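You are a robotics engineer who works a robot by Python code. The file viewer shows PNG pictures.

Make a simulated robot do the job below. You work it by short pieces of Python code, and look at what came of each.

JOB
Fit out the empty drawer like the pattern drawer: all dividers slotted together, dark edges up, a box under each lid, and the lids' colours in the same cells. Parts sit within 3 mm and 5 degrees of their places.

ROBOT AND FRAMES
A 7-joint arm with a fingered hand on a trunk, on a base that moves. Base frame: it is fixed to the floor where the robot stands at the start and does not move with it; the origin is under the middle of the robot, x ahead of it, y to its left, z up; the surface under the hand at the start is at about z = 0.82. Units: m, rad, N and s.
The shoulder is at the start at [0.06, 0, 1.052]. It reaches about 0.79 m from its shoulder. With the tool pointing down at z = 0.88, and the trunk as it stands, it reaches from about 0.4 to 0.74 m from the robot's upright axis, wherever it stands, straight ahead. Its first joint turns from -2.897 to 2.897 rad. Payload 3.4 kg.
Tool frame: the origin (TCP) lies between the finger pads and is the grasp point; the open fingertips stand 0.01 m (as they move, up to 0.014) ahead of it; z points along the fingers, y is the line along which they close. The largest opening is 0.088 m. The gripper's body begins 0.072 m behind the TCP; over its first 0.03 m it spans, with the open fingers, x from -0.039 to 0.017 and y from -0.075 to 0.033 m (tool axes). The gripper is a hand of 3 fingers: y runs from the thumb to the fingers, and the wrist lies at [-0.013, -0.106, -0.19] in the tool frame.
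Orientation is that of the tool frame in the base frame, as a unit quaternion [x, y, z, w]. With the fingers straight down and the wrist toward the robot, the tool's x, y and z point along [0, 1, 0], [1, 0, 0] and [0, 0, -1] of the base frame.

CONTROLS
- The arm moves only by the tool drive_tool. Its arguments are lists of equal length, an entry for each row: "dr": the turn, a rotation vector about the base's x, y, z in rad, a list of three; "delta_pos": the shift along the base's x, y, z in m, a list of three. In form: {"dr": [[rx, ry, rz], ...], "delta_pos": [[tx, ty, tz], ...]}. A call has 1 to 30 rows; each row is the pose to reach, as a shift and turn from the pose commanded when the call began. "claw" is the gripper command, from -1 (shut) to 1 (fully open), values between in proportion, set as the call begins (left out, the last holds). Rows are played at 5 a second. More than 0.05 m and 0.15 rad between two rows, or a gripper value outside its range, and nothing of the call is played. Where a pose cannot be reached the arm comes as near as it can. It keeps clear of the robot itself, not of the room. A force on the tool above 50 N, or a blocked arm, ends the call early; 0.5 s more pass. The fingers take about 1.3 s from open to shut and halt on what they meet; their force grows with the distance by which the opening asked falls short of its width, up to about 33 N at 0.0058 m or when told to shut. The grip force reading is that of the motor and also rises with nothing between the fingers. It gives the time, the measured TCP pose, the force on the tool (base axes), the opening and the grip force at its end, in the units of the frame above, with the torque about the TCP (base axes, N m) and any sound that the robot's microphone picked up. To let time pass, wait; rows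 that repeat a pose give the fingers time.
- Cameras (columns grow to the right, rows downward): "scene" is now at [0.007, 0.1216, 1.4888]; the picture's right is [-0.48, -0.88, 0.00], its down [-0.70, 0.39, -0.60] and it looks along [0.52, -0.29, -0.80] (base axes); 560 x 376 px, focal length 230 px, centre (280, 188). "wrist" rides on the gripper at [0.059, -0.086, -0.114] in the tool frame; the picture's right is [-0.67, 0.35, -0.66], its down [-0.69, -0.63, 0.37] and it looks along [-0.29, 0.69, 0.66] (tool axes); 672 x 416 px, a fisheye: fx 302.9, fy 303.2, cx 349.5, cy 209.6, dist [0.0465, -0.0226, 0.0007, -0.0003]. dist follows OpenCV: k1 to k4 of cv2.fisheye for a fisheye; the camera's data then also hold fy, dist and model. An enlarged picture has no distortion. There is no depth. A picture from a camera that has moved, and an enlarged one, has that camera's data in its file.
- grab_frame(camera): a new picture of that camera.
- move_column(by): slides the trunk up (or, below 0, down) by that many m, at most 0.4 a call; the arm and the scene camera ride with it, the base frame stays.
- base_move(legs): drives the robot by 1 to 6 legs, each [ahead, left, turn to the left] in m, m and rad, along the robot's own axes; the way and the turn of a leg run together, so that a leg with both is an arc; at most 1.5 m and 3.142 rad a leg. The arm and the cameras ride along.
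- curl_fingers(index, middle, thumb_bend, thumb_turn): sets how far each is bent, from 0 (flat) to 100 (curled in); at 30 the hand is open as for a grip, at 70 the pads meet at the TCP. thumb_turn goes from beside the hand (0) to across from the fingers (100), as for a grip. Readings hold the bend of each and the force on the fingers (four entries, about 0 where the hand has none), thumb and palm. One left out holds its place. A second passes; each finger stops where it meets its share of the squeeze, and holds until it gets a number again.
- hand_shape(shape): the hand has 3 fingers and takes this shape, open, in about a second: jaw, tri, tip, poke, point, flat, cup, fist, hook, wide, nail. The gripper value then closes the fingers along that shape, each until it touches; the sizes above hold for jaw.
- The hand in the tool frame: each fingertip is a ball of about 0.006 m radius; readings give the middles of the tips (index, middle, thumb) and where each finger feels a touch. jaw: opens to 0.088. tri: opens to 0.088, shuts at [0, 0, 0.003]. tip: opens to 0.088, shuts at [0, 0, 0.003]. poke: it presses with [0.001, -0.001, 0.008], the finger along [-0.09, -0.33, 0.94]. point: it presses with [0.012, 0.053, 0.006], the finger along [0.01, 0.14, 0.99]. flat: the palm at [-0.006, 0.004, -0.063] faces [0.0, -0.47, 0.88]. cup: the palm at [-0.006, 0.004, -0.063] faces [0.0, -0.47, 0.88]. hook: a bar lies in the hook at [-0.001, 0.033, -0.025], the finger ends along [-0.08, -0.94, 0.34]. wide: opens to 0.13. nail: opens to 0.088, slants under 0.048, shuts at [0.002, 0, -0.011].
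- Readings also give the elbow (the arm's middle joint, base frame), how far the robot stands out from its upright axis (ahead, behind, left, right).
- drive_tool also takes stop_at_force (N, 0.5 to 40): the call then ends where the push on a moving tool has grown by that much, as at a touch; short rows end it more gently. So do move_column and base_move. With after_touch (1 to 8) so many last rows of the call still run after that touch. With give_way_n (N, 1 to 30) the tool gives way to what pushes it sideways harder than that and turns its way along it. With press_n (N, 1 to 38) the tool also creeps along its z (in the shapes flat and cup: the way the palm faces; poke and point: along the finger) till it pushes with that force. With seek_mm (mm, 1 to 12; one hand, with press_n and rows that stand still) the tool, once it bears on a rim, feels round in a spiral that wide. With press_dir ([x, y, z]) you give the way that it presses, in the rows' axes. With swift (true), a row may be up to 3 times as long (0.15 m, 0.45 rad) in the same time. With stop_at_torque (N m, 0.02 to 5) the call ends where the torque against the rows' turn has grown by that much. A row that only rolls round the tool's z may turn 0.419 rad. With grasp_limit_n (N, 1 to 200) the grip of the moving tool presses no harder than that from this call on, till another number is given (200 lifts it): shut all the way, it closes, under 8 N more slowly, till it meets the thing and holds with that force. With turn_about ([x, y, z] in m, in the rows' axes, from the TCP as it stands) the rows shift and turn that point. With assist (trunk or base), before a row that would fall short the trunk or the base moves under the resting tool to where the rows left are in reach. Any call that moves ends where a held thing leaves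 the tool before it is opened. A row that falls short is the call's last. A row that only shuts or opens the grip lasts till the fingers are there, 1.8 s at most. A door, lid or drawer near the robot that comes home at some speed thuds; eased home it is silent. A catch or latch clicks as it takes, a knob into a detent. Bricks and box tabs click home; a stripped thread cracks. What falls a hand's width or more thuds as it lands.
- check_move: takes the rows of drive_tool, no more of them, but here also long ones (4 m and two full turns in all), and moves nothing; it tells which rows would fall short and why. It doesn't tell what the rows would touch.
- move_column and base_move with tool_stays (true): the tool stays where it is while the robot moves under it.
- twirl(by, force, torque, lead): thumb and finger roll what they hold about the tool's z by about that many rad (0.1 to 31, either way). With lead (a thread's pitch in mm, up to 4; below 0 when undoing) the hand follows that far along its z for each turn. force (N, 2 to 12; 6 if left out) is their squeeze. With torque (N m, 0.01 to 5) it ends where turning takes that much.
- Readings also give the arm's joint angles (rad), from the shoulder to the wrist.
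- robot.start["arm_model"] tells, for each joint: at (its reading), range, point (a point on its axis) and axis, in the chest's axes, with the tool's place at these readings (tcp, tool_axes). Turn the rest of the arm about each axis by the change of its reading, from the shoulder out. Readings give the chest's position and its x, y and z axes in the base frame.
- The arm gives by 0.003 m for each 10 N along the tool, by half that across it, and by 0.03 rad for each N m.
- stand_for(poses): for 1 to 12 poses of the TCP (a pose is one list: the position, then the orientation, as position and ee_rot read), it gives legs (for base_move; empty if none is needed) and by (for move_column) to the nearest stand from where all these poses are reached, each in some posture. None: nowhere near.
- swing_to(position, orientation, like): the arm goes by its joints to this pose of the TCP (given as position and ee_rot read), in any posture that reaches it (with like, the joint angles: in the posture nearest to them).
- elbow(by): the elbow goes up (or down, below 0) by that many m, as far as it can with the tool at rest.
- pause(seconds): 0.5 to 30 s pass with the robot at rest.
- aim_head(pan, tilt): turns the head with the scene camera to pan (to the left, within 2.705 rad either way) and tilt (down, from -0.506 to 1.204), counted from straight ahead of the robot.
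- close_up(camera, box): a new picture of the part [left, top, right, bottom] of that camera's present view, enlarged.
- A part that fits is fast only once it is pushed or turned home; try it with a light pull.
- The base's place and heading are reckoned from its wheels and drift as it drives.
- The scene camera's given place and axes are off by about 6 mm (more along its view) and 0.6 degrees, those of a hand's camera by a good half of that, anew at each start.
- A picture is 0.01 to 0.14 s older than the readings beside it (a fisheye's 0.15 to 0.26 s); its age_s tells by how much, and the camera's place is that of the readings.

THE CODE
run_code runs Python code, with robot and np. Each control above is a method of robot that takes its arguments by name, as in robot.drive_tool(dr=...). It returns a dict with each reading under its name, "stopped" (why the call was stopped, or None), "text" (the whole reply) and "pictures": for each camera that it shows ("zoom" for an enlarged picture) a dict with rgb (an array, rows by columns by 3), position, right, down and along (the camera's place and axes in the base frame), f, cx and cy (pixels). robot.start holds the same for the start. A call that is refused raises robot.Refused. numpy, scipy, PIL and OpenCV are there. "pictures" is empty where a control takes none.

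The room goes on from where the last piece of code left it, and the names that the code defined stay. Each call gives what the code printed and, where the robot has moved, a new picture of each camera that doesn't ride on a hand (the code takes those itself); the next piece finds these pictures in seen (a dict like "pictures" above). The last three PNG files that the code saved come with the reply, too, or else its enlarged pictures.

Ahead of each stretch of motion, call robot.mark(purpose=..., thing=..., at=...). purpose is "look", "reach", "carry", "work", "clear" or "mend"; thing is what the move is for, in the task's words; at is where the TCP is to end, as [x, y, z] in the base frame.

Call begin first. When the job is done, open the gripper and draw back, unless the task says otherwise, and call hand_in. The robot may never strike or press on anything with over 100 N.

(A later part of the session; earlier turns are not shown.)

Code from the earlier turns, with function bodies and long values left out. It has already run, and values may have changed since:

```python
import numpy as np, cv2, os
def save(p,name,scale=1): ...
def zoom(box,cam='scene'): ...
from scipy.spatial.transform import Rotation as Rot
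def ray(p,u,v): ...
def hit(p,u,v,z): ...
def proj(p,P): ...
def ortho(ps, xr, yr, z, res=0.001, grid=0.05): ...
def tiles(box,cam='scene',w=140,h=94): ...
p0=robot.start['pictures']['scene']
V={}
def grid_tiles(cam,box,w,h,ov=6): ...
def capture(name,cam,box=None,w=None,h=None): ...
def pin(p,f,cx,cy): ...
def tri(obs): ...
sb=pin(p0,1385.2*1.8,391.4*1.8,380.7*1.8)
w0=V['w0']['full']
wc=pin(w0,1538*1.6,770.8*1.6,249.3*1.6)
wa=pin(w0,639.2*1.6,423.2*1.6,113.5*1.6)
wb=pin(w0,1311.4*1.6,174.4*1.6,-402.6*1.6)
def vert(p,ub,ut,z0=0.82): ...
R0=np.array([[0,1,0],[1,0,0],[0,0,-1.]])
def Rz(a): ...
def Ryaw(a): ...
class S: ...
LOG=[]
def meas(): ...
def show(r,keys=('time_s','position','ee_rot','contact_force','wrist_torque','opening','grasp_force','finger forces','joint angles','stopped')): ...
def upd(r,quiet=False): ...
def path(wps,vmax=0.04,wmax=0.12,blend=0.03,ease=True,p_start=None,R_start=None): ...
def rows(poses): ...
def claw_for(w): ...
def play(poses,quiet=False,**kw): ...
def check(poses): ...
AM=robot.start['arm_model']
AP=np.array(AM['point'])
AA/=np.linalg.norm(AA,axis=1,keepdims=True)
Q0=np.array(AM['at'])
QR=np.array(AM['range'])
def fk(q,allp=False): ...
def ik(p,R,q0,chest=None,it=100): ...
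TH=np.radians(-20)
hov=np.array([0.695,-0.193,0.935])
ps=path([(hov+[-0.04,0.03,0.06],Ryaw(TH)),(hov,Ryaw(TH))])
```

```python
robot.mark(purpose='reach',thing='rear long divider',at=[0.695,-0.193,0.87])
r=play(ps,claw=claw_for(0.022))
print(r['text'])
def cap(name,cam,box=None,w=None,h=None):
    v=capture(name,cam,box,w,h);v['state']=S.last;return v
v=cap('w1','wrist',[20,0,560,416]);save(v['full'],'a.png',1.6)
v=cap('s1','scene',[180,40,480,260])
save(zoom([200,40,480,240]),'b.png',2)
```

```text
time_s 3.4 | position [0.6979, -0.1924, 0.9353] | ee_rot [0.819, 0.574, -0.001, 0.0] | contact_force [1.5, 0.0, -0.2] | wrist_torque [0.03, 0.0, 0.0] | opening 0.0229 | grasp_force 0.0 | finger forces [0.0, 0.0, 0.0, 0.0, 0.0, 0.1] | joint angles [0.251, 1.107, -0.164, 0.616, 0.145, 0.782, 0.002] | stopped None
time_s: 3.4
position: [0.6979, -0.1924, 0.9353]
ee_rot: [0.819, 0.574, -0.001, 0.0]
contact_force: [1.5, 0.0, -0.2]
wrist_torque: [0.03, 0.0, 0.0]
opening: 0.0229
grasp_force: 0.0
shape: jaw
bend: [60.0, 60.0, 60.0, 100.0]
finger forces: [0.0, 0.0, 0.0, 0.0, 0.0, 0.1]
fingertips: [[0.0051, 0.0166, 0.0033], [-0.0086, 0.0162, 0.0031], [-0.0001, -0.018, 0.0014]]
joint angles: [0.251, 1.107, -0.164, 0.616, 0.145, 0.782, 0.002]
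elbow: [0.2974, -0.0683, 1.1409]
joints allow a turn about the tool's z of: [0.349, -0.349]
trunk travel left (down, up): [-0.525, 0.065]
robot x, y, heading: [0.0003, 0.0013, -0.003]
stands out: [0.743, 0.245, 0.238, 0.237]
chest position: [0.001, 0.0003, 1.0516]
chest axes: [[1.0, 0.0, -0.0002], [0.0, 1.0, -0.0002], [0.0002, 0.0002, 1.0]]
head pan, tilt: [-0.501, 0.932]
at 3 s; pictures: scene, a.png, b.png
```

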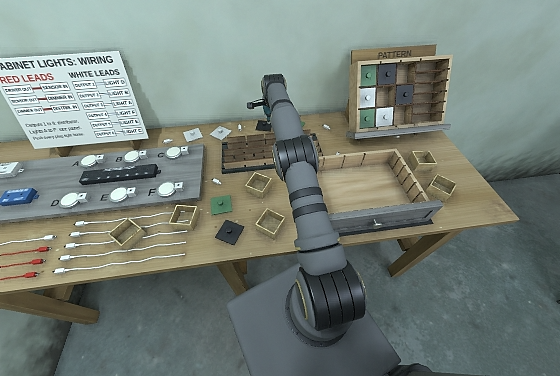

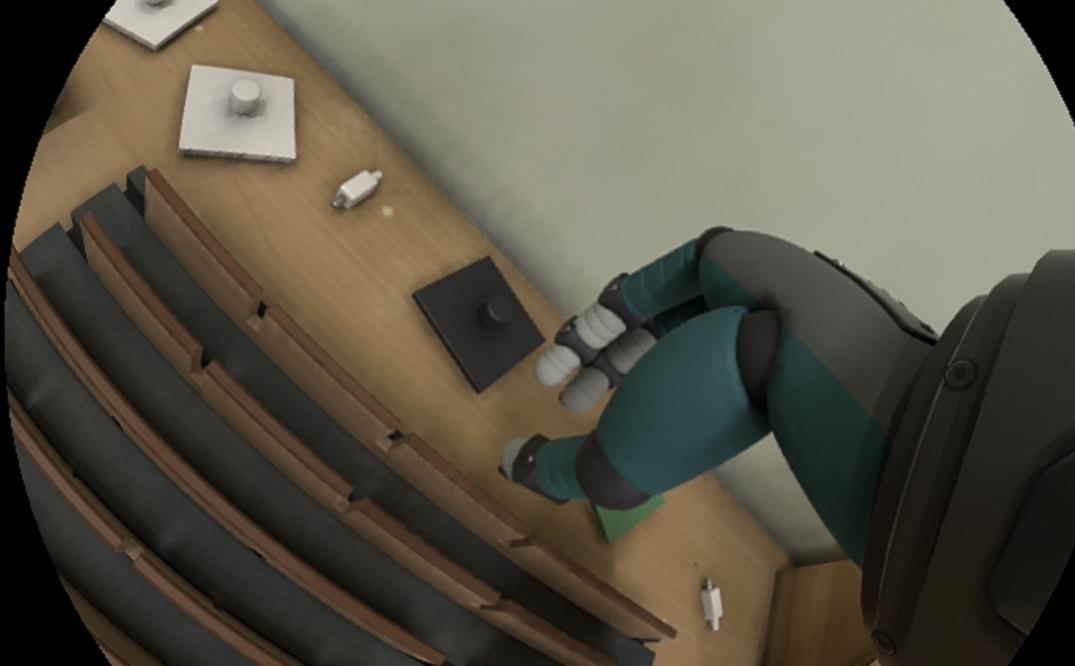

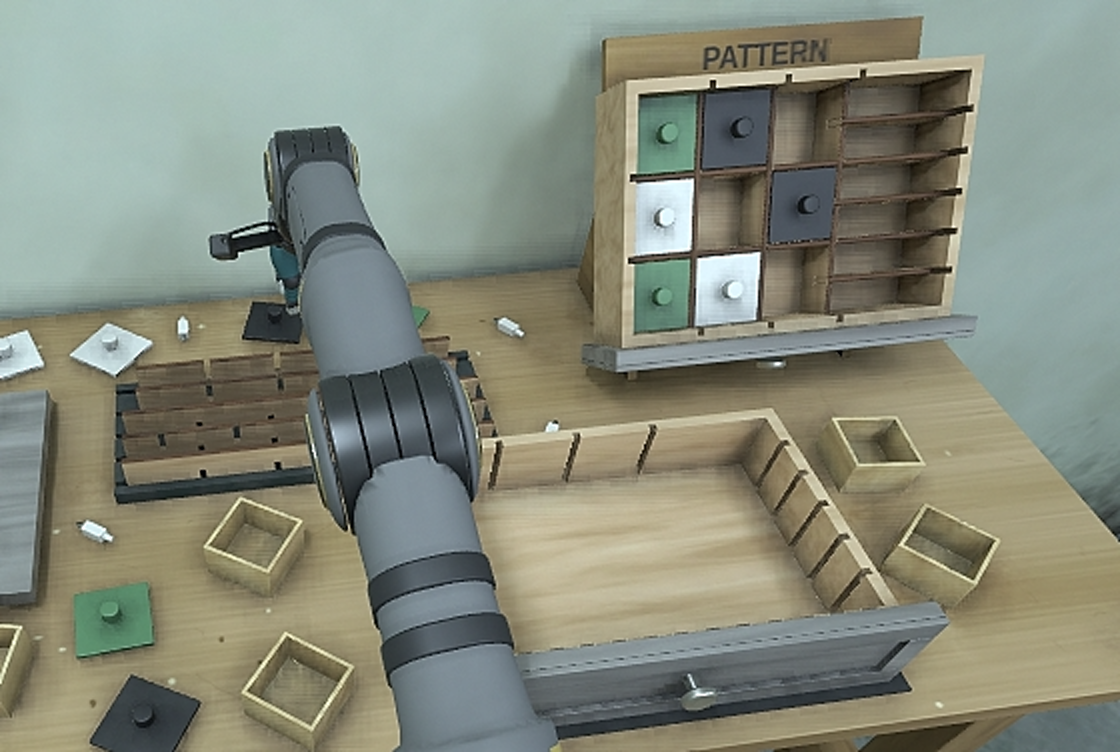

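```python
CAL={'wrist':np.zeros(6),'scene':np.zeros(6)}
def campose(v,cal=None,dv=None):
    p=v['full'];R=np.stack([p['right'],p['down'],p['along']],1);R=Rot.from_matrix(R).as_matrix();o=p['position'].astype(float)
    c=CAL[v['cam']] if cal is None else cal
    o=o+R@c[3:];R=R@Rot.from_rotvec(c[:3]).as_matrix()
    d=v.get('dv') if dv is None else dv
    if d is not None:
        o=o+d[3:];R=Rot.from_rotvec(d[:3]).as_matrix()@R
    return o,R
def sample(v,D,retf=False):
    """D: directions in the camera frame, shape (h,w,3)"""
    sh=D.shape[:-1];D=D.reshape(-1,3);n=len(D);W=1000;H=int(np.ceil(n/W));D=np.vstack([D,np.tile([0,0,1.],(H*W-n,1))]).reshape(H,W,3)
    p=dict(v['full']);p.update(position=np.zeros(3),right=np.array([1.,0,0]),down=np.array([0,1.,0]),along=np.array([0,0,1.]))
    off=0.0 if p.get('model')=='fisheye' else 0.5
    uv=(proj(p,D)-off).astype(np.float32);out=cv2.remap(p['rgb'],uv[...,0],uv[...,1],cv2.INTER_CUBIC).astype(np.float32)
    h,w=p['rgb'].shape[:2]
    best=np.where((uv[...,0]>=0)&(uv[...,0]<=w-1)&(uv[...,1]>=0)&(uv[...,1]<=h-1),p['f'],0.).astype(np.float32)
    z=np.maximum(D[...,2],1e-6);x=D[...,0]/z;y=D[...,1]/z
    for t in sorted(v['tiles'],key=lambda t:t['f']):
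        h,w=t['rgb'].shape[:2];U=(t['cx']+t['f']*x-0.5).astype(np.float32);Vv=(t['cy']+t['f']*y-0.5).astype(np.float32)
        m=(U>=1)&(U<=w-2)&(Vv>=1)&(Vv<=h-2)
        if not m.any(): continue
        im=cv2.remap(t['rgb'],U,Vv,cv2.INTER_CUBIC).astype(np.float32)
        a=np.clip(np.minimum(np.minimum(U,w-1-U),np.minimum(Vv,h-1-Vv))/8,0,1)*m
        out=out*(1-a[...,None])+im*a[...,None];best[m]=t['f']
    out=out.reshape(-1,3)[:n].reshape(sh+(3,));best=best.reshape(-1)[:n].reshape(sh)
    return (out,best) if retf else out
def lookat(v,target,width,size=(1000,700),up=(0,0,1),gain=1.0):
    o,R=campose(v);a=np.array(target,float)-o;d=np.linalg.norm(a);a/=d
    r=np.cross(a,up);r/=np.linalg.norm(r);dn=np.cross(a,r);f=size[0]*d/width
    U,Vv=np.meshgrid(np.arange(size[0]),np.arange(size[1]))
    D=((U-size[0]/2)/f)[...,None]*r+((Vv-size[1]/2)/f)[...,None]*dn+a
    im=np.clip(sample(v,D@R)*gain,0,255).astype(np.uint8)
    return dict(rgb=np.ascontiguousarray(im),position=o,right=r,down=dn,along=a,f=f,cx=size[0]/2,cy=size[1]/2,view=v,Rc=R)
def planeview(v,O,ex,ey,xr,yr,res,gain=1.0):
    """picture of a plane: columns along ex, rows along -ey"""
    xs=np.arange(xr[0],xr[1],res);ys=np.arange(yr[1],yr[0],-res);X,Y=np.meshgrid(xs,ys)
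    P=np.array(O)+X[...,None]*np.array(ex)+Y[...,None]*np.array(ey);o,R=campose(v)
    return np.ascontiguousarray(np.clip(sample(v,(P-o)@R)*gain,0,255).astype(np.uint8))
A=lookat(V['s1'],[0.33,-0.36,0.86],0.5,(1400,900));save(A,'a.png')
B=lookat(V['w1'],[0.735,-0.08,0.85],0.22,(1200,900),gain=1.4);save(B,'b.png')
C=lookat(V['w1'],[0.65,-0.29,0.85],0.22,(1200,900),gain=1.4);save(C,'c.png')
```

```text
at 3 s; pictures: a.png, b.png, c.png
```

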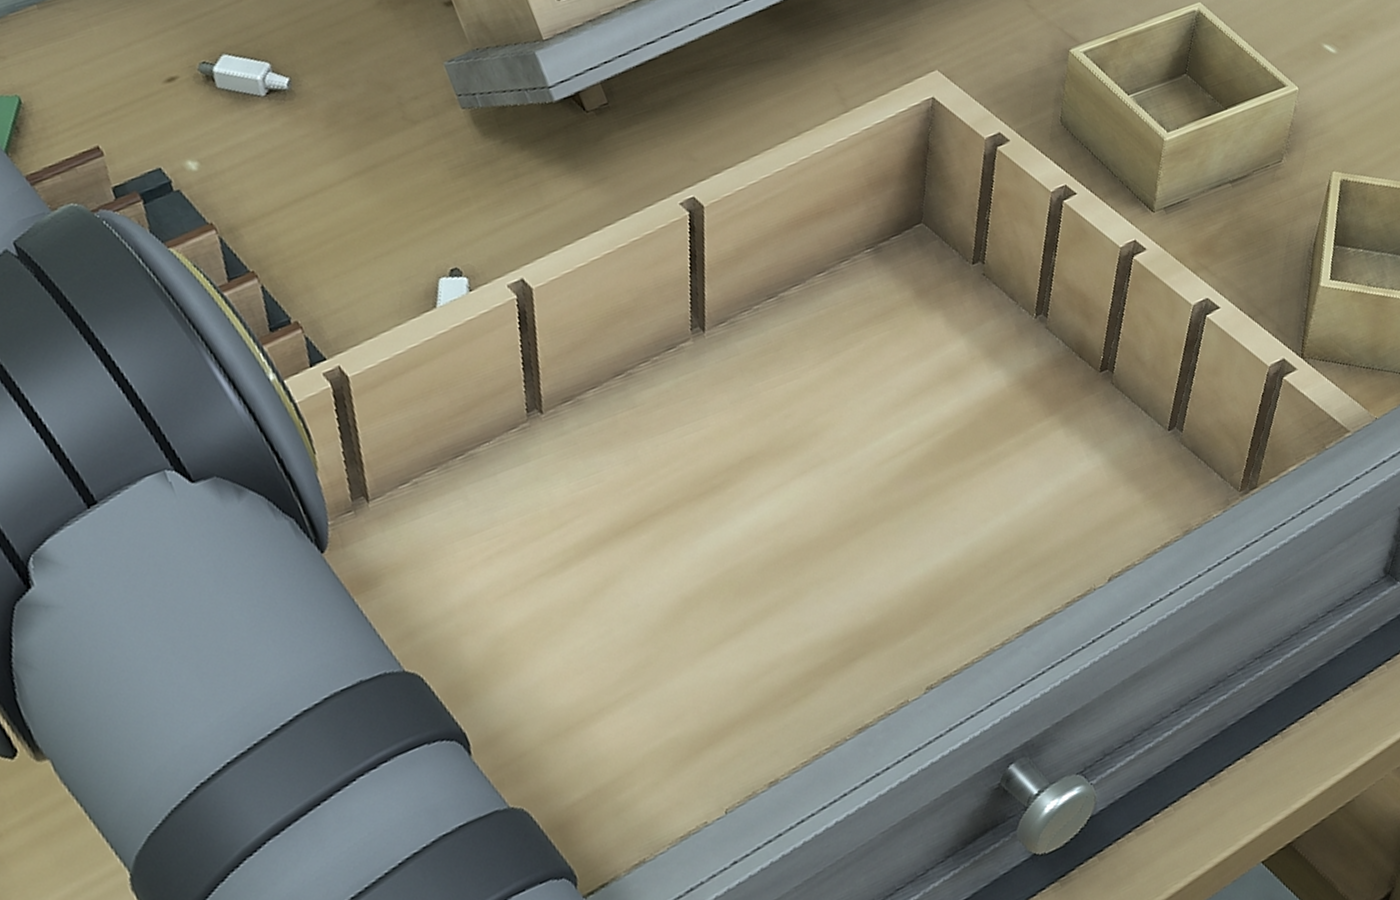

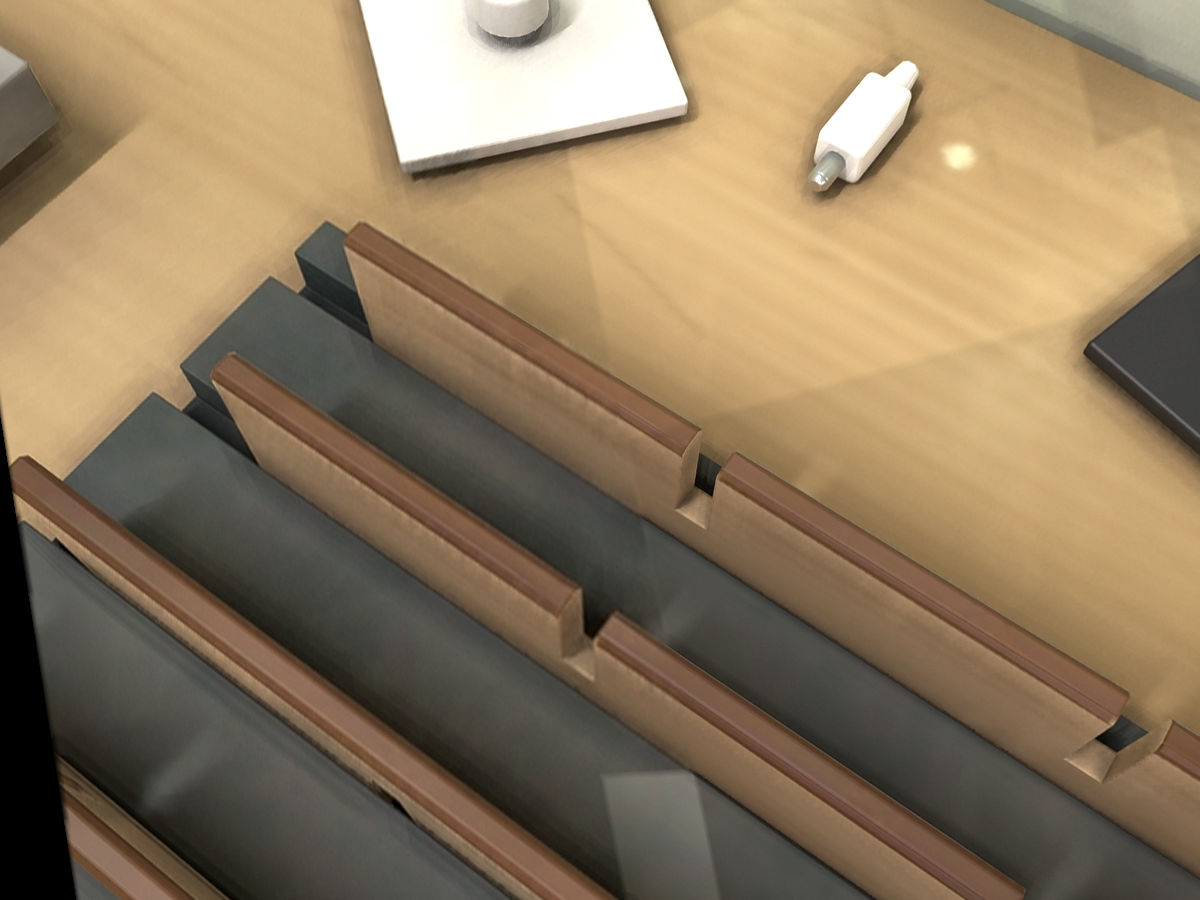

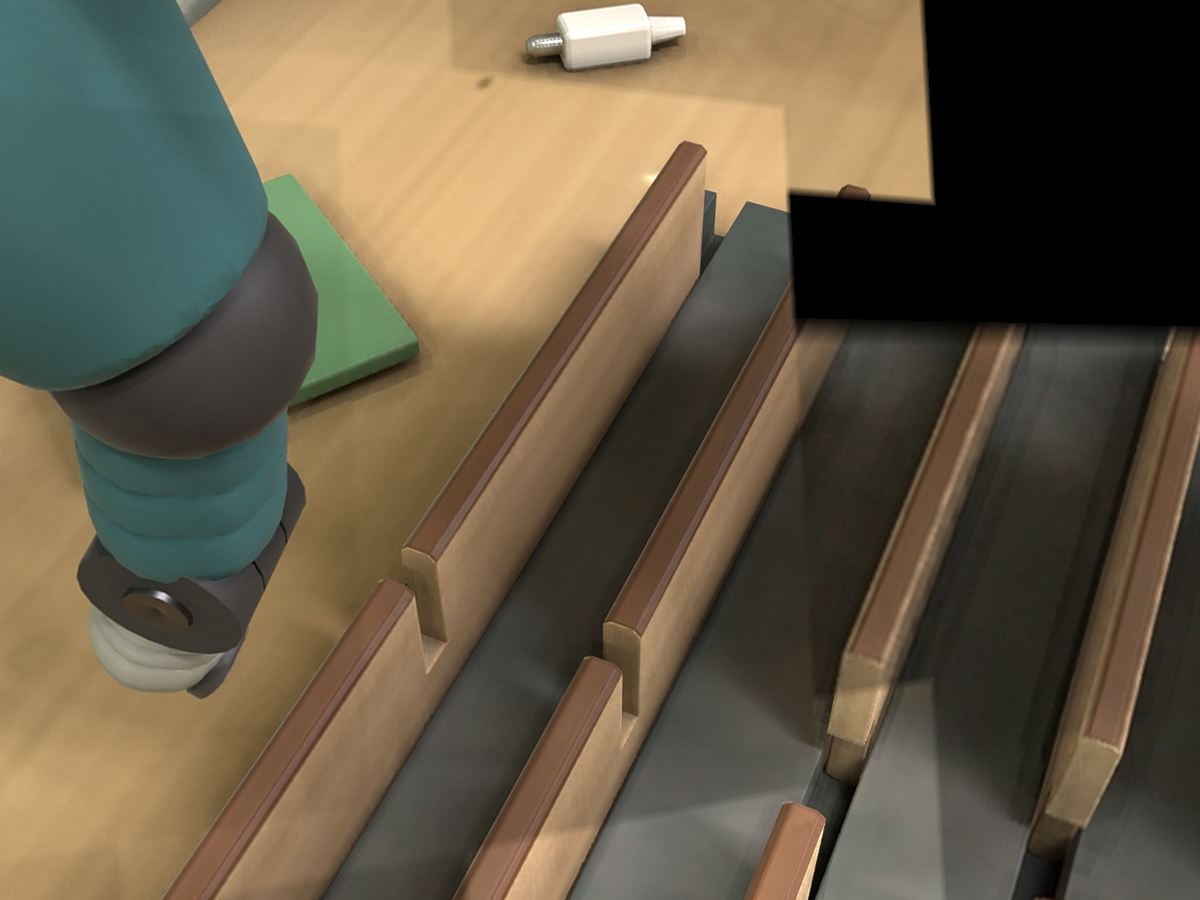

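```python
def equalize(v):
    p=v['full'];v0=dict(v);v0['tiles']=[]
    for t in v['tiles']:
        if t.get('eq'): continue
        h,w=t['rgb'].shape[:2];sm=cv2.resize(t['rgb'],(w//8,h//8),interpolation=cv2.INTER_AREA).astype(np.float32)
        U,Vv=np.meshgrid((np.arange(w//8)+.5)*w/(w//8),(np.arange(h//8)+.5)*h/(h//8))
        D=np.stack([(U-t['cx'])/t['f'],(Vv-t['cy'])/t['f'],np.ones_like(U)],-1)
        ref,f=sample(v0,D,True);m=(f>0)&(ref.sum(-1)>45)&(sm.max(-1)<245)&(sm.sum(-1)>45)
        if m.sum()>50:
            g=np.median(ref[m]/np.maximum(sm[m],1),axis=0);t['rgb']=np.clip(t['rgb']*g+.5,0,255).astype(np.uint8)
        t['eq']=True
for v in V.values(): equalize(v)
def cap(name,cam,box=None,w=None,h=None):
    v=capture(name,cam,box,w,h);v['state']=S.last;equalize(v);return v
pairs={'L2s1nl':[(B,675,509),(wc,1026,493)],'L2s1nr':[(B,706,529),(wc,1043,520)],'L1s1nl':[(B,562,658),(wc,928,556)],'L1s1nr':[(B,593,681),(wc,944,583)],
'r0f':[(B,328,222),(wc,820,102)],'r0n':[(B,294,252),(wc,789,114)],'r1f':[(B,271,276),(wc,766,123)],'r1n':[(B,181,367),(wc,679,156)],'r2f':[(B,155,392),(wc,654,166)],
'L2ltf':[(B,361,222),(wc,930,157)],'L1ltf':[(B,233,352),(wc,822,204)],'L2rn':[(C,706,152),(wb,706,325)],'L2rf':[(C,684,141),(wb,714,312)],'lid':[(B,400,164),(wc,869,77)]}
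for n,o in pairs.items():
    X,e=tri(o);print(n,X,np.round(e,4),Rz(-TH)@X)
```

```text
L2s1nl [ 0.7269 -0.0968  0.8485] [0.0011 0.0011] [0.7162 0.1577 0.8485]
L2s1nr [ 0.7243 -0.1032  0.8491] [0.0012 0.0012] [0.7159 0.1508 0.8491]
L1s1nl [ 0.6946 -0.0852  0.8494] [0.0013 0.0013] [0.6819 0.1575 0.8494]
L1s1nr [ 0.6922 -0.0913  0.8495] [0.0013 0.0013] [0.6817 0.1509 0.8495]
r0f [ 0.776  -0.0091  0.8395] [0.001 0.001] [0.7323 0.2569 0.8395]
r0n [ 0.7662 -0.0054  0.84  ] [0.0013 0.0013] [0.7219 0.257  0.84  ]
r1f [ 0.7596 -0.003   0.8397] [0.0012 0.0012] [0.7148 0.257  0.8397]
r1n [0.7348 0.0062 0.8394] [0.0011 0.0011] [0.6883 0.2572 0.8394]
r2f [0.7281 0.0087 0.8394] [0.0012 0.0012] [0.6812 0.2572 0.8394]
L2ltf [ 0.7557 -0.0301  0.8723] [0.0012 0.0012] [0.7204 0.2301 0.8723]
L1ltf [ 0.7247 -0.0185  0.8715] [0.0013 0.0013] [0.6873 0.2305 0.8715]
L2rn [ 0.6332 -0.3549  0.8705] [0.0006 0.0006] [ 0.7164 -0.117   0.8705]
L2rf [ 0.6376 -0.3566  0.8712] [0.0002 0.0002] [ 0.7211 -0.117   0.8712]
lid [ 0.8009 -0.0151  0.8315] [0.0009 0.0009] [0.7578 0.2598 0.8315]
at 3 s; pictures: none, as the robot has not moved
```

```python
def toolpose(v):
    """tool pose from the (unrounded) wrist camera's reading"""
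    p=v['full'];Rc=Rot.from_matrix(np.stack([p['right'],p['down'],p['along']],1)).as_matrix()
    Rt=Rc@RTC.T;return p['position']-Rt@PTC,Rt
Rs=[];Ps=[]
for n in('w0','w1'):
    v=V[n];p=v['full'];Rt=Rot.from_quat(v['state']['ee_rot']).as_matrix();Rc=np.stack([p['right'],p['down'],p['along']],1)
    Rs.append(Rt.T@Rc);Ps.append(Rt.T@(p['position']-v['state']['position']));print(Rs[-1],Ps[-1])
RTC=Rot.from_matrix(np.array(Rs)).mean().as_matrix();PTC=np.mean(Ps,0)
def tipsview(v,i,width=0.04,size=500,gain=1.3):
    o,R=toolpose(v);T=o+np.array(v['state']['fingertips'])@R.T
    L=lookat(v,T[i].mean(0) if isinstance(i,list) else T[i],width,(size,size),up=-R[:,2],gain=gain)
    for c in T:
        uv=proj(L,c);r=L['f']*0.006/np.linalg.norm(c-L['position']);cv2.circle(L['rgb'],tuple(np.round(uv).astype(int)),int(r),(255,0,0),1);cv2.drawMarker(L['rgb'],tuple(np.round(uv).astype(int)),(255,0,0),0,8)
    return L
Ls=[tipsview(V['w0'],[0,1],0.05,600),tipsview(V['w0'],2,0.05,600),tipsview(V['w1'],[0,1],0.05,600),tipsview(V['w1'],2,0.05,600)]
save(np.vstack([np.hstack([Ls[0]['rgb'],Ls[1]['rgb']]),np.hstack([Ls[2]['rgb'],Ls[3]['rgb']])]),'a.png')
```

```text
[[-0.6672 -0.6872 -0.2874]
 [ 0.349  -0.6292  0.6944]
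 [-0.6581  0.3629  0.6598]] [ 0.0589 -0.0855 -0.1142]
[[-0.6701 -0.6853 -0.2851]
 [ 0.3495 -0.6303  0.6932]
 [-0.6548  0.3647  0.662 ]] [ 0.0595 -0.0863 -0.116 ]
at 3 s; pictures: a.png
```

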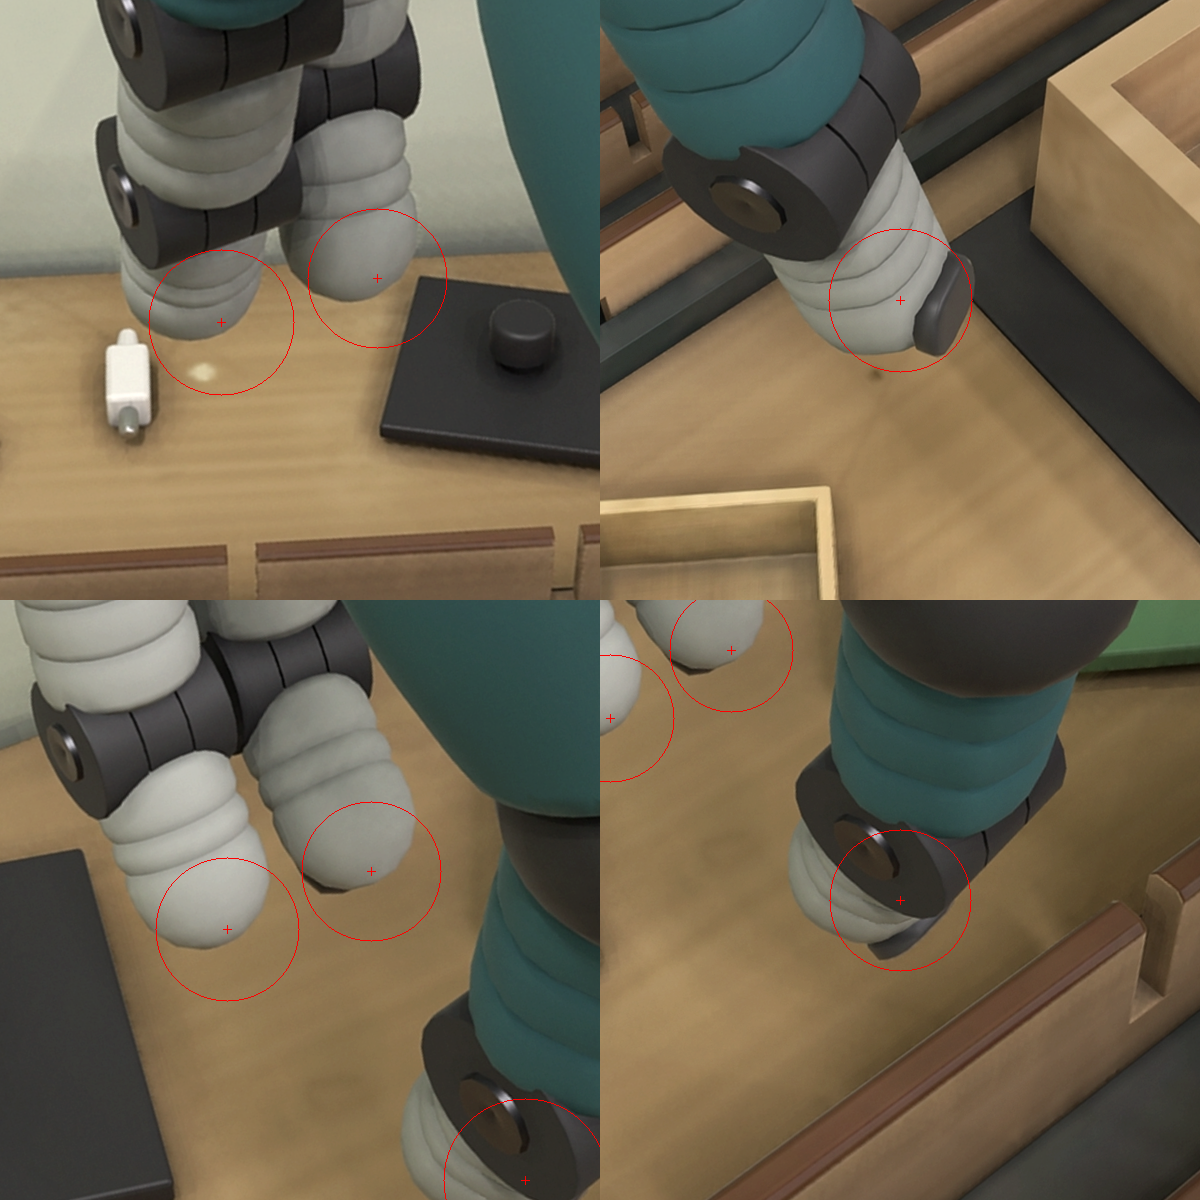

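```python
from scipy.optimize import least_squares
P={}      # all parameters (arrays)
def setp(k,v): P[k]=np.atleast_1d(np.array(v,float))
def g(k): return float(P[k][0])
def boxsolid(lo,hi,extra=()):
    N=[[-1,0,0],[0,-1,0],[0,0,-1],[1,0,0],[0,1,0],[0,0,1]];d=[-lo[0],-lo[1],-lo[2],hi[0],hi[1],hi[2]]
    for n,dd in extra: N.append(n);d.append(dd)
    return np.array(N,float),np.array(d,float)
def pose6(a):  # x,y,z,yaw,rx,ry  (object axes like the tool's: x left, y ahead, z down)
    return a[:3],Ryaw(a[3])@Rot.from_rotvec([a[4],a[5],0]).as_matrix()
def div_profile(kind):
    """list of (x0,x1,ztop,zbot) from +x (left) to -x; x0>x1"""
    H=g('H');sw=g('sw');sd=g('sd');p=g('pitch')
    if kind=='L':
        L=g('LL');cuts=[(L/2-g('Ls1')-i*p,sw,sd,H) for i in range(3)]
    elif kind in('C','X'):
        L=g('LC');q=g('pitchy');cuts=[(q/2,sw,0,H-g('sdb')),(-q/2,sw,0,H-g('sdb'))]
        if kind=='X': cuts+=[(g('qs'),sw,sd,H),(0,sw,sd,H),(-g('qs'),sw,sd,H)]
    else:
        L=g('LS');return [(L/2,L/2-g('tab'),0,H-g('sdb')),(L/2-g('tab'),-L/2,0,H)]
    cuts.sort(key=lambda c:-c[0]);out=[];x=L/2
    for c,w,a,b in cuts:
        out.append((x,c+w/2,0,H));out.append((c+w/2,c-w/2,a,b));x=c-w/2
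    out.append((x,-L/2,0,H));return out
def div_geom(kind):
    t=g('t')/2;c=g('ch');cb=g('chb');H=g('H');pr=div_profile(kind);sol=[];E=[];s=np.sqrt(.5)
    for i,(x0,x1,a,b) in enumerate(pr):
        ex=[]
        if a==0: ex+=[([0,s,-s],s*(t-c)),([0,-s,-s],s*(t-c))]
        if b==H: ex+=[([0,s,s],s*(t-cb+H)),([0,-s,s],s*(t-cb+H))]
        sol.append(boxsolid([x1,-t,a],[x0,t,b],ex))
        for sg in(-1,1):
            if a==0:
                E.append(([x0,sg*t,c],[x1,sg*t,c],'sil',([0,sg,0],[0,sg*s,-s])))
                E.append(([x0,sg*(t-c),0],[x1,sg*(t-c),0],'sil',([0,0,-1],[0,sg*s,-s])))
                E.append(([x0,sg*t,g('band')],[x1,sg*t,g('band')],'face',([0,sg,0],)))
            else: E.append(([x0,sg*t,a],[x1,sg*t,a],'any',None))
            if b==H:
                E.append(([x0,sg*t,H-cb],[x1,sg*t,H-cb],'sil',([0,sg,0],[0,sg*s,s])))
                E.append(([x0,sg*(t-cb),H],[x1,sg*(t-cb),H],'sil',([0,0,1],[0,sg*s,s])))
            else: E.append(([x0,sg*t,b],[x1,sg*t,b],'any',None))
    ext=[(None,None,None,None)]+pr+[(None,None,None,None)]
    for i in range(len(pr)+1):
        l,r=ext[i],ext[i+1];x=r[0] if r[0] is not None else l[1]
        if l[0] is None: spans=[(r[2],r[3])]
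        elif r[0] is None: spans=[(l[2],l[3])]
        else: spans=[(min(l[k],r[k]),max(l[k],r[k])) for k in(2,3) if l[k]!=r[k]]
        for a,b in spans:
            for sg in(-1,1): E.append(([x,sg*t,a+(c if a==0 else 0)],[x,sg*t,b-(cb if b==H else 0)],'any',None))
            if a==0: E.append(([x,-t+c,0],[x,t-c,0],'any',None))
    return sol,E
def rack_geom():
    # origin: left end, top of the bars, middle of the rear slot
    L,pt,gw,e,h=g('rL'),g('rp'),g('rg'),g('re'),g('rh');sol=[];E=[]
    ys=[(gw/2,gw/2+e)]+[(-(i+1)*pt+gw/2,-i*pt-gw/2) for i in range(4)]+[(-4*pt-gw/2-e,-4*pt-gw/2)]
    for y0,y1 in ys:
        sol.append(boxsolid([-L,y0,0],[0,y1,h]))
        E+=[([0,y0,0],[0,y1,0],'any',None),([-L,y0,0],[-L,y1,0],'any',None)]
    E+=[([0,ys[0][1],0],[-L,ys[0][1],0],'any',None),([0,ys[-1][0],0],[-L,ys[-1][0],0],'any',None),([0,ys[-1][0],h],[-L,ys[-1][0],h],'any',None),([0,ys[-1][0],0],[0,ys[-1][0],h],'any',None)]
    return sol,E
def drawer_geom():
    # origin: rim level, inner face of the left wall, middle of the depth
    Li,Di,tw,Hi,gw,gd,Ho=[g(k) for k in('Li','Di','tw','Hi','gw','gd','Ho')];q=g('pitchy');sol=[];E=[]
    gx=[-g('gx1')-i*g('pitch') for i in range(3)]
    walls=[(0,0,1,[-q/2,q/2],-Di/2,Di/2),(0,-Li,-1,[-g('qs'),-q/2,0,q/2,g('qs')],-Di/2,Di/2),(1,Di/2,1,sorted(gx),-Li,0),(1,-Di/2,-1,sorted(gx),-Li,0)]
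    for ax,pos,sg,gs,a,b in walls:
        def pt(n,s,z): return [pos+sg*n,s,z] if ax==0 else [s,pos+sg*n,z]
        def bx(n0,n1,s0,s1):
            A=np.array(pt(n0,s0,0));Bq=np.array(pt(n1,s1,Ho));return boxsolid(np.minimum(A,Bq),np.maximum(A,Bq))
        sol.append(bx(gd,tw,a-tw,b+tw));s=a
        for c in gs+[None]:
            e=b if c is None else c-gw/2
            sol.append(bx(0,gd,s-(tw if s==a else 0),e+(tw if c is None else 0)))
            E.append((pt(0,s,0),pt(0,e,0),'any',None));E.append((pt(0,s,Hi),pt(0,e,Hi),'any',None))
            if c is not None:
                for ss in(c-gw/2,c+gw/2):
                    E.append((pt(0,ss,0),pt(0,ss,Hi),'any',None));E.append((pt(0,ss,0),pt(gd,ss,0),'any',None))
                E.append((pt(gd,c-gw/2,0),pt(gd,c+gw/2,0),'any',None));s=c+gw/2
        if not(ax==1 and sg==-1): E.append((pt(tw,a-(tw if ax==1 else 0),0),pt(tw,b+tw,0),'any',None))
    E.append(([tw,Di/2+tw,0],[tw,Di/2+tw,Ho],'any',None));E.append(([tw,Di/2+tw,Ho],[tw,-Di/2,Ho],'any',None))
    sol.append(boxsolid([-Li-tw-g('fo'),-Di/2-tw-g('ft'),-g('fh')],[tw+g('fo'),-Di/2-tw,Ho]))
    return sol,E
OBJ={}  # name -> dict(geom=callable, pose=key, frame='world'|'tool'|other object's name)
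def viewpose(v):
    return campose(v,P['cal_'+v['cam']],P.get('dv_'+v['name']))
def viewtool(v):
    o,R=toolpose(v);d=P.get('dv_'+v['name'])
    if d is not None:
        c=v['full']['position'];Rd=Rot.from_rotvec(d[:3]).as_matrix();o=c+d[3:]+Rd@(o-c);R=Rd@R
    return o,R
def objpose(n,v=None):
    O=OBJ[n];a=P[O['pose']]
    if O['frame']=='world': return pose6(a)
    o,R=viewtool(v) if O['frame']=='tool' else objpose(O['frame'],v)
    return o+R@a[:3],R@Rot.from_rotvec([0,0,a[3]]).as_matrix()@Rot.from_rotvec([a[4],a[5],0]).as_matrix()
def blocked(o,X,solids,eps=1e-4):
    D=X-o;m=np.zeros(len(X),bool);Ln=np.linalg.norm(D,axis=1)
    for N,d in solids:
        den=D@N.T;num=(d-eps)-N@o
        with np.errstate(divide='ignore',invalid='ignore'): t=num/den
        t0=np.where(den<0,t,-np.inf).max(1);t1=np.where(den>0,t,np.inf).min(1)
        m|=(t0<t1)&(t0<1-1e-4/Ln)&(t1>0)
    return m
def capsule_block(o,X,caps):
    m=np.zeros(len(X),bool);D=X-o
    for a,b,r in caps:
        for s in np.linspace(0,1,max(2,int(np.linalg.norm(b-a)/r*3))):
            c=a+(b-a)*s;t=np.clip((D@(c-o))/(D*D).sum(1),0,1);m|=np.linalg.norm(o+t[:,None]*D-c,axis=1)<r
    return m
def robot_caps(v):
    st=v['state'];caps=[]
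    if v['cam']=='wrist': o,R=viewtool(v)
    else:
        o=np.array(st['position']);R=Rot.from_quat(st['ee_rot']).as_matrix()
        _,_,pts,_=fk(np.array(st['joint angles']),True);C=np.array(st['chest axes']).T;pts=pts@C.T+st['chest position']
        caps+=[(pts[0],pts[1],0.09),(pts[1],pts[3],0.085),(pts[3],pts[5],0.07),(pts[5],o+R@[-0.013,-0.02,-0.08],0.06),(o+R@[0,-0.06,-0.13],o+R@[0.06,-0.086,-0.114],0.035)]
    T=np.array(st['fingertips']);w=lambda p:o+R@np.array(p,float)
    th=T[2];k=th*0.55+np.array([-0.001,-0.022,-0.028])
    caps+=[(w(th),w(k),0.012),(w(k),w([-0.006,-0.025,-0.075]),0.02),(w([-0.01,-0.02,-0.085]),w([-0.01,0.015,-0.075]),0.028)]
    for i in(0,1):
        k=T[i]*[1,0.6,0]+[0,0.022,-0.025];caps+=[(w(T[i]),w(k),0.011),(w(k),w([T[i][0],0.03,-0.06]),0.013)]
    return caps
def edge_samples(v,names,occl=(),step=0.003,margin=0.0008,hand=True):
    o,Rc=viewpose(v);G={n:(OBJ[n]['geom'](),objpose(n,v)) for n in list(names)+list(occl)};out=[]
    caps=robot_caps(v) if hand else []
    for n in names:
        (sol,E),(t,R)=G[n];ol=R.T@(o-t);idx=[];fr=[];X=[];Tn=[]
        for i,(a,b,k,nn) in enumerate(E):
            a=np.array(a,float);b=np.array(b,float);L=np.linalg.norm(b-a)
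            if L<2*margin+0.0008: continue
            if k=='sil':
                f1=np.dot(nn[0],ol-a);f2=np.dot(nn[1],ol-a)
                if f1*f2>0: continue
            if k=='face' and np.dot(nn[0],ol-a)<0: continue
            m=max(2,int(min(L/(step/2),8+L/(step*2))));f=(margin+(L-2*margin)*(np.arange(m)+.5)/m)/L
            idx+=[i]*m;fr+=list(f);X.append(a+f[:,None]*(b-a));Tn+=[(b-a)/L]*m
        if not idx: continue
        X=np.vstack(X)@R.T+t;Tn=np.array(Tn)@R.T;vis=np.ones(len(X),bool)
        for n2,((s2,_),(t2,R2)) in G.items(): vis&=~blocked(R2.T@(o-t2),(X-t2)@R2,s2)
        if caps: vis&=~capsule_block(o,X,caps)
        out.append(dict(view=v,obj=n,idx=np.array(idx)[vis],fr=np.array(fr)[vis],X=X[vis],T=Tn[vis]))
    return out
def find_edges(v,names,rng=0.001,occl=(),thr=4.0,minf=600,**kw):
    o,Rc=viewpose(v);obs=[]
    for s in edge_samples(v,names,occl,**kw):
        if len(s['X'])==0: continue
        D=(s['X']-o)@Rc;dist=np.linalg.norm(D,axis=1);D/=dist[:,None];T=s['T']@Rc
        N=np.cross(D,T);sn=np.linalg.norm(N,axis=1);N/=sn[:,None];Tt=np.cross(N,D)
        _,f=sample(v,D[:,None,:],True);f=f[:,0]/np.maximum(D[:,2],0.2);ok=(f>minf)&(sn>0.15)&(D[:,2]>0.2);f=np.maximum(f,300)
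        stp=0.5/f;K=int(np.clip(np.max((rng/dist/stp)[ok]) if ok.any() else 4,4,120))+7;ks=np.arange(-K,K+1);js=np.linspace(-1,1,5)
        DD=D[:,None,None,:]+(ks[None,:,None]*stp[:,None,None])[...,None]*N[:,None,None,:]+(js[None,None,:]*(0.0007*sn/dist)[:,None,None])[...,None]*Tt[:,None,None,:]
        I,ff=sample(v,DD,True);ok&=(ff.reshape(len(D),-1).min(1)>0);I=I.mean(2)
        from scipy.ndimage import gaussian_filter1d
        I=np.log(I+25)*100
        Gr=np.linalg.norm(gaussian_filter1d(I,1.6,axis=1,order=1),axis=-1)*2
        lim=np.maximum(rng/dist/stp,3);inr=np.abs(ks)[None,:]<=lim[:,None]
        pk=np.zeros_like(Gr,bool);pk[:,1:-1]=(Gr[:,1:-1]>Gr[:,:-2])&(Gr[:,1:-1]>=Gr[:,2:]);pk&=inr
        sc=np.where(pk,Gr*np.exp(-0.5*(ks[None,:]/(0.7*lim[:,None]))**2),0);j=np.clip(sc.argmax(1),1,2*K-1);r=np.arange(len(D))
        a,b,c=Gr[r,j-1],Gr[r,j],Gr[r,j+1];ok&=(b>thr)&(sc.max(1)>0)
        off=(ks[j]+np.clip(0.5*(a-c)/np.minimum(a-2*b+c,-1e-6),-1,1))*stp
        Do=D+off[:,None]*N;Do/=np.linalg.norm(Do,axis=1,keepdims=True)
        if ok.any(): obs.append(dict(view=v,obj=s['obj'],idx=s['idx'][ok],fr=s['fr'][ok],D=Do[ok],sig=(0.7*dist/f+0.00008)[ok],dist=dist[ok]))
    return obs
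def residuals(obs,pts=()):
    out=[];Gc={};Vc={}
    for ob in obs:
        n=ob['obj'];v=ob['view']
        if n not in Gc:
            E=OBJ[n]['geom']()[1];Gc[n]=(np.array([e[0] for e in E],float),np.array([e[1] for e in E],float))
        if v['name'] not in Vc: Vc[v['name']]=viewpose(v)
        o,Rc=Vc[v['name']];t,R=objpose(n,v);ol=R.T@(o-t)
        A=Gc[n][0][ob['idx']]-ol;Bq=Gc[n][1][ob['idx']]-ol;N=np.cross(A,Bq);N/=np.linalg.norm(N,axis=1,keepdims=True)
        out.append(((ob['D']@(R.T@Rc).T)*N).sum(1)*ob['dist']/ob['sig'])
    for v,n,fn,D,sg in pts:
        o,Rc=viewpose(v);t,R=objpose(n,v);X=(t+R@np.array(fn(),float)-o)@Rc;out.append(np.cross(D,X)/sg)
    return np.concatenate(out) if out else np.zeros(0)
PRI={}
def solve(obs,free,pts=(),iters=5,ew=0.5,extra=None):
    """free: key -> sigma (scalar or list; 0 = fixed). Priors around PRI[key] or the present value."""
    ks=[];
    for k,s in free.items():
        s=np.broadcast_to(np.array(s,float),P[k].shape)
        ks+=[(k,i,s[i],PRI.get(k,P[k])[i]) for i in range(len(s)) if s[i]>0]
    sg=np.array([k[2] for k in ks]);x0=np.array([k[3] for k in ks]);x=np.array([P[k[0]][k[1]] for k in ks])
    def put(x):
        for (k,i,_,_),a in zip(ks,x): P[k][i]=a
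    def ex(): return np.zeros(0) if extra is None else np.atleast_1d(extra())
    for it in range(iters):
        put(x);r=residuals(obs,pts);e=ex();J=np.zeros((len(r),len(x)));Je=np.zeros((len(e),len(x)))
        for j in range(len(x)):
            y=x.copy();y[j]+=1e-6;put(y);J[:,j]=(residuals(obs,pts)-r)/1e-6;Je[:,j]=(ex()-e)/1e-6
        dx=np.zeros(len(x))
        for k in range(12):
            rr=r+J@dx;c=max(1.0,1.5*np.median(np.abs(rr))) if len(rr) else 1;w=ew**2/(1+(rr/c)**2)
            Hh=J.T@(w[:,None]*J)+Je.T@Je+np.diag(1/sg**2);dx=-np.linalg.solve(Hh,J.T@(w*r)+Je.T@e+(x-x0)/sg**2)
        x=x+dx
        if np.abs(dx).max()<2e-5: break
    put(x);r=residuals(obs,pts);sd=np.sqrt(np.diag(np.linalg.inv(Hh)));S.sd={}
    for (k,i,_,_),a in zip(ks,sd): S.sd.setdefault(k,np.zeros(len(P[k])))[i]=a
    return len(r),float(np.median(np.abs(r))),float((np.abs(r)<2).mean())
def report(keys):
    for k in keys: print('%-10s'%k,P[k],'+-',S.sd.get(k,''))
_campose=campose
def campose(v,cal=None,dv=None):
    return _campose(v,P['cal_'+v['cam']] if cal is None else cal,P.get('dv_'+v['name']) if dv is None else dv)
def overlay(v,names,target,width,size=(1200,800),occl=(),obs=None,gain=1.2,up=(0,0,1),hand=True):
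    L=lookat(v,target,width,size,up=up,gain=gain)
    for s in edge_samples(v,names,occl,step=0.001,margin=0.0,hand=hand):
        for q in proj(L,s['X']):
            if abs(q).max()<5000: cv2.circle(L['rgb'],(int(round(q[0]*4)),int(round(q[1]*4))),4,(0,255,255),-1,cv2.LINE_AA,2)
    for ob in obs or []:
        if ob['view'] is v:
            for q in proj(L,L['position']+ob['D']@L['Rc'].T):
                if abs(q).max()<5000: cv2.circle(L['rgb'],(int(round(q[0])),int(round(q[1]))),2,(255,0,0),1)
    return L
def pick(L,u,v_):   # direction in the camera frame of a pixel in a lookat picture
    return ray(L,u,v_)@L['Rc']
for k,x in dict(H=0.047,sw=0.007,sd=0.023,sdb=0.024,pitch=0.076,pitchy=0.076,qs=0.076,LL=0.347,Ls1=0.0759,LC=0.229,LS=0.13,tab=0.012,t=0.0058,ch=0.001,chb=0.001,band=0.0012,rL=0.39,rp=0.0336,rg=0.007,re=0.0104,rh=0.018,
    Li=0.337,Di=0.22,tw=0.012,Hi=0.062,gw=0.007,gd=0.006,Ho=0.074,gx1=0.071,fo=0.012,ft=0.018,fh=0.012).items(): setp(k,x)
setp('cal_wrist',np.zeros(6));setp('cal_scene',np.zeros(6));PRI['cal_wrist']=np.zeros(6);PRI['cal_scene']=np.zeros(6)
def tf(u,w,z): return Rz(TH)@np.array([u,w,z])
def addobj(n,geom,pose,frame='world'):
    OBJ[n]=dict(geom=geom,pose='p_'+n,frame=frame);setp('p_'+n,pose)
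addobj('rack',rack_geom,np.r_[tf(0.7184,0.257,0.8395),TH,0,0])
addobj('L2',lambda:div_geom('L'),np.r_[tf(0.719,0.0566,0.872),TH,0,0])
addobj('L1',lambda:div_geom('L'),np.r_[tf(0.685,0.0566,0.872),TH,0,0])
addobj('C3',lambda:div_geom('C'),np.r_[tf(0.651,0.128,0.872),TH,0,0])
addobj('X',lambda:div_geom('X'),np.r_[tf(0.6175,0.128,0.872),TH,0,0])
addobj('C1',lambda:div_geom('C'),np.r_[tf(0.584,0.128,0.872),TH,0,0])
for i,u in enumerate((0.584,0.6175,0.651)): addobj('S%d'%(i+1),lambda:div_geom('S'),np.r_[tf(u,-0.07,0.872),TH,0,0])
RK=['rack','L2','L1','C3','X','C1','S1','S2','S3']
save(overlay(V['w0'],RK,tf(0.65,0.07,0.85),0.46,(1500,900)),'a.png')
save(overlay(V['w1'],RK,tf(0.68,0.07,0.85),0.5,(1500,900),up=tf(1,0,0)),'b.png')
save(overlay(V['s0'],RK,tf(0.65,0.09,0.85),0.4,(1500,800)),'c.png')
```

```text
at 3 s; pictures: a.png, b.png, c.png
```

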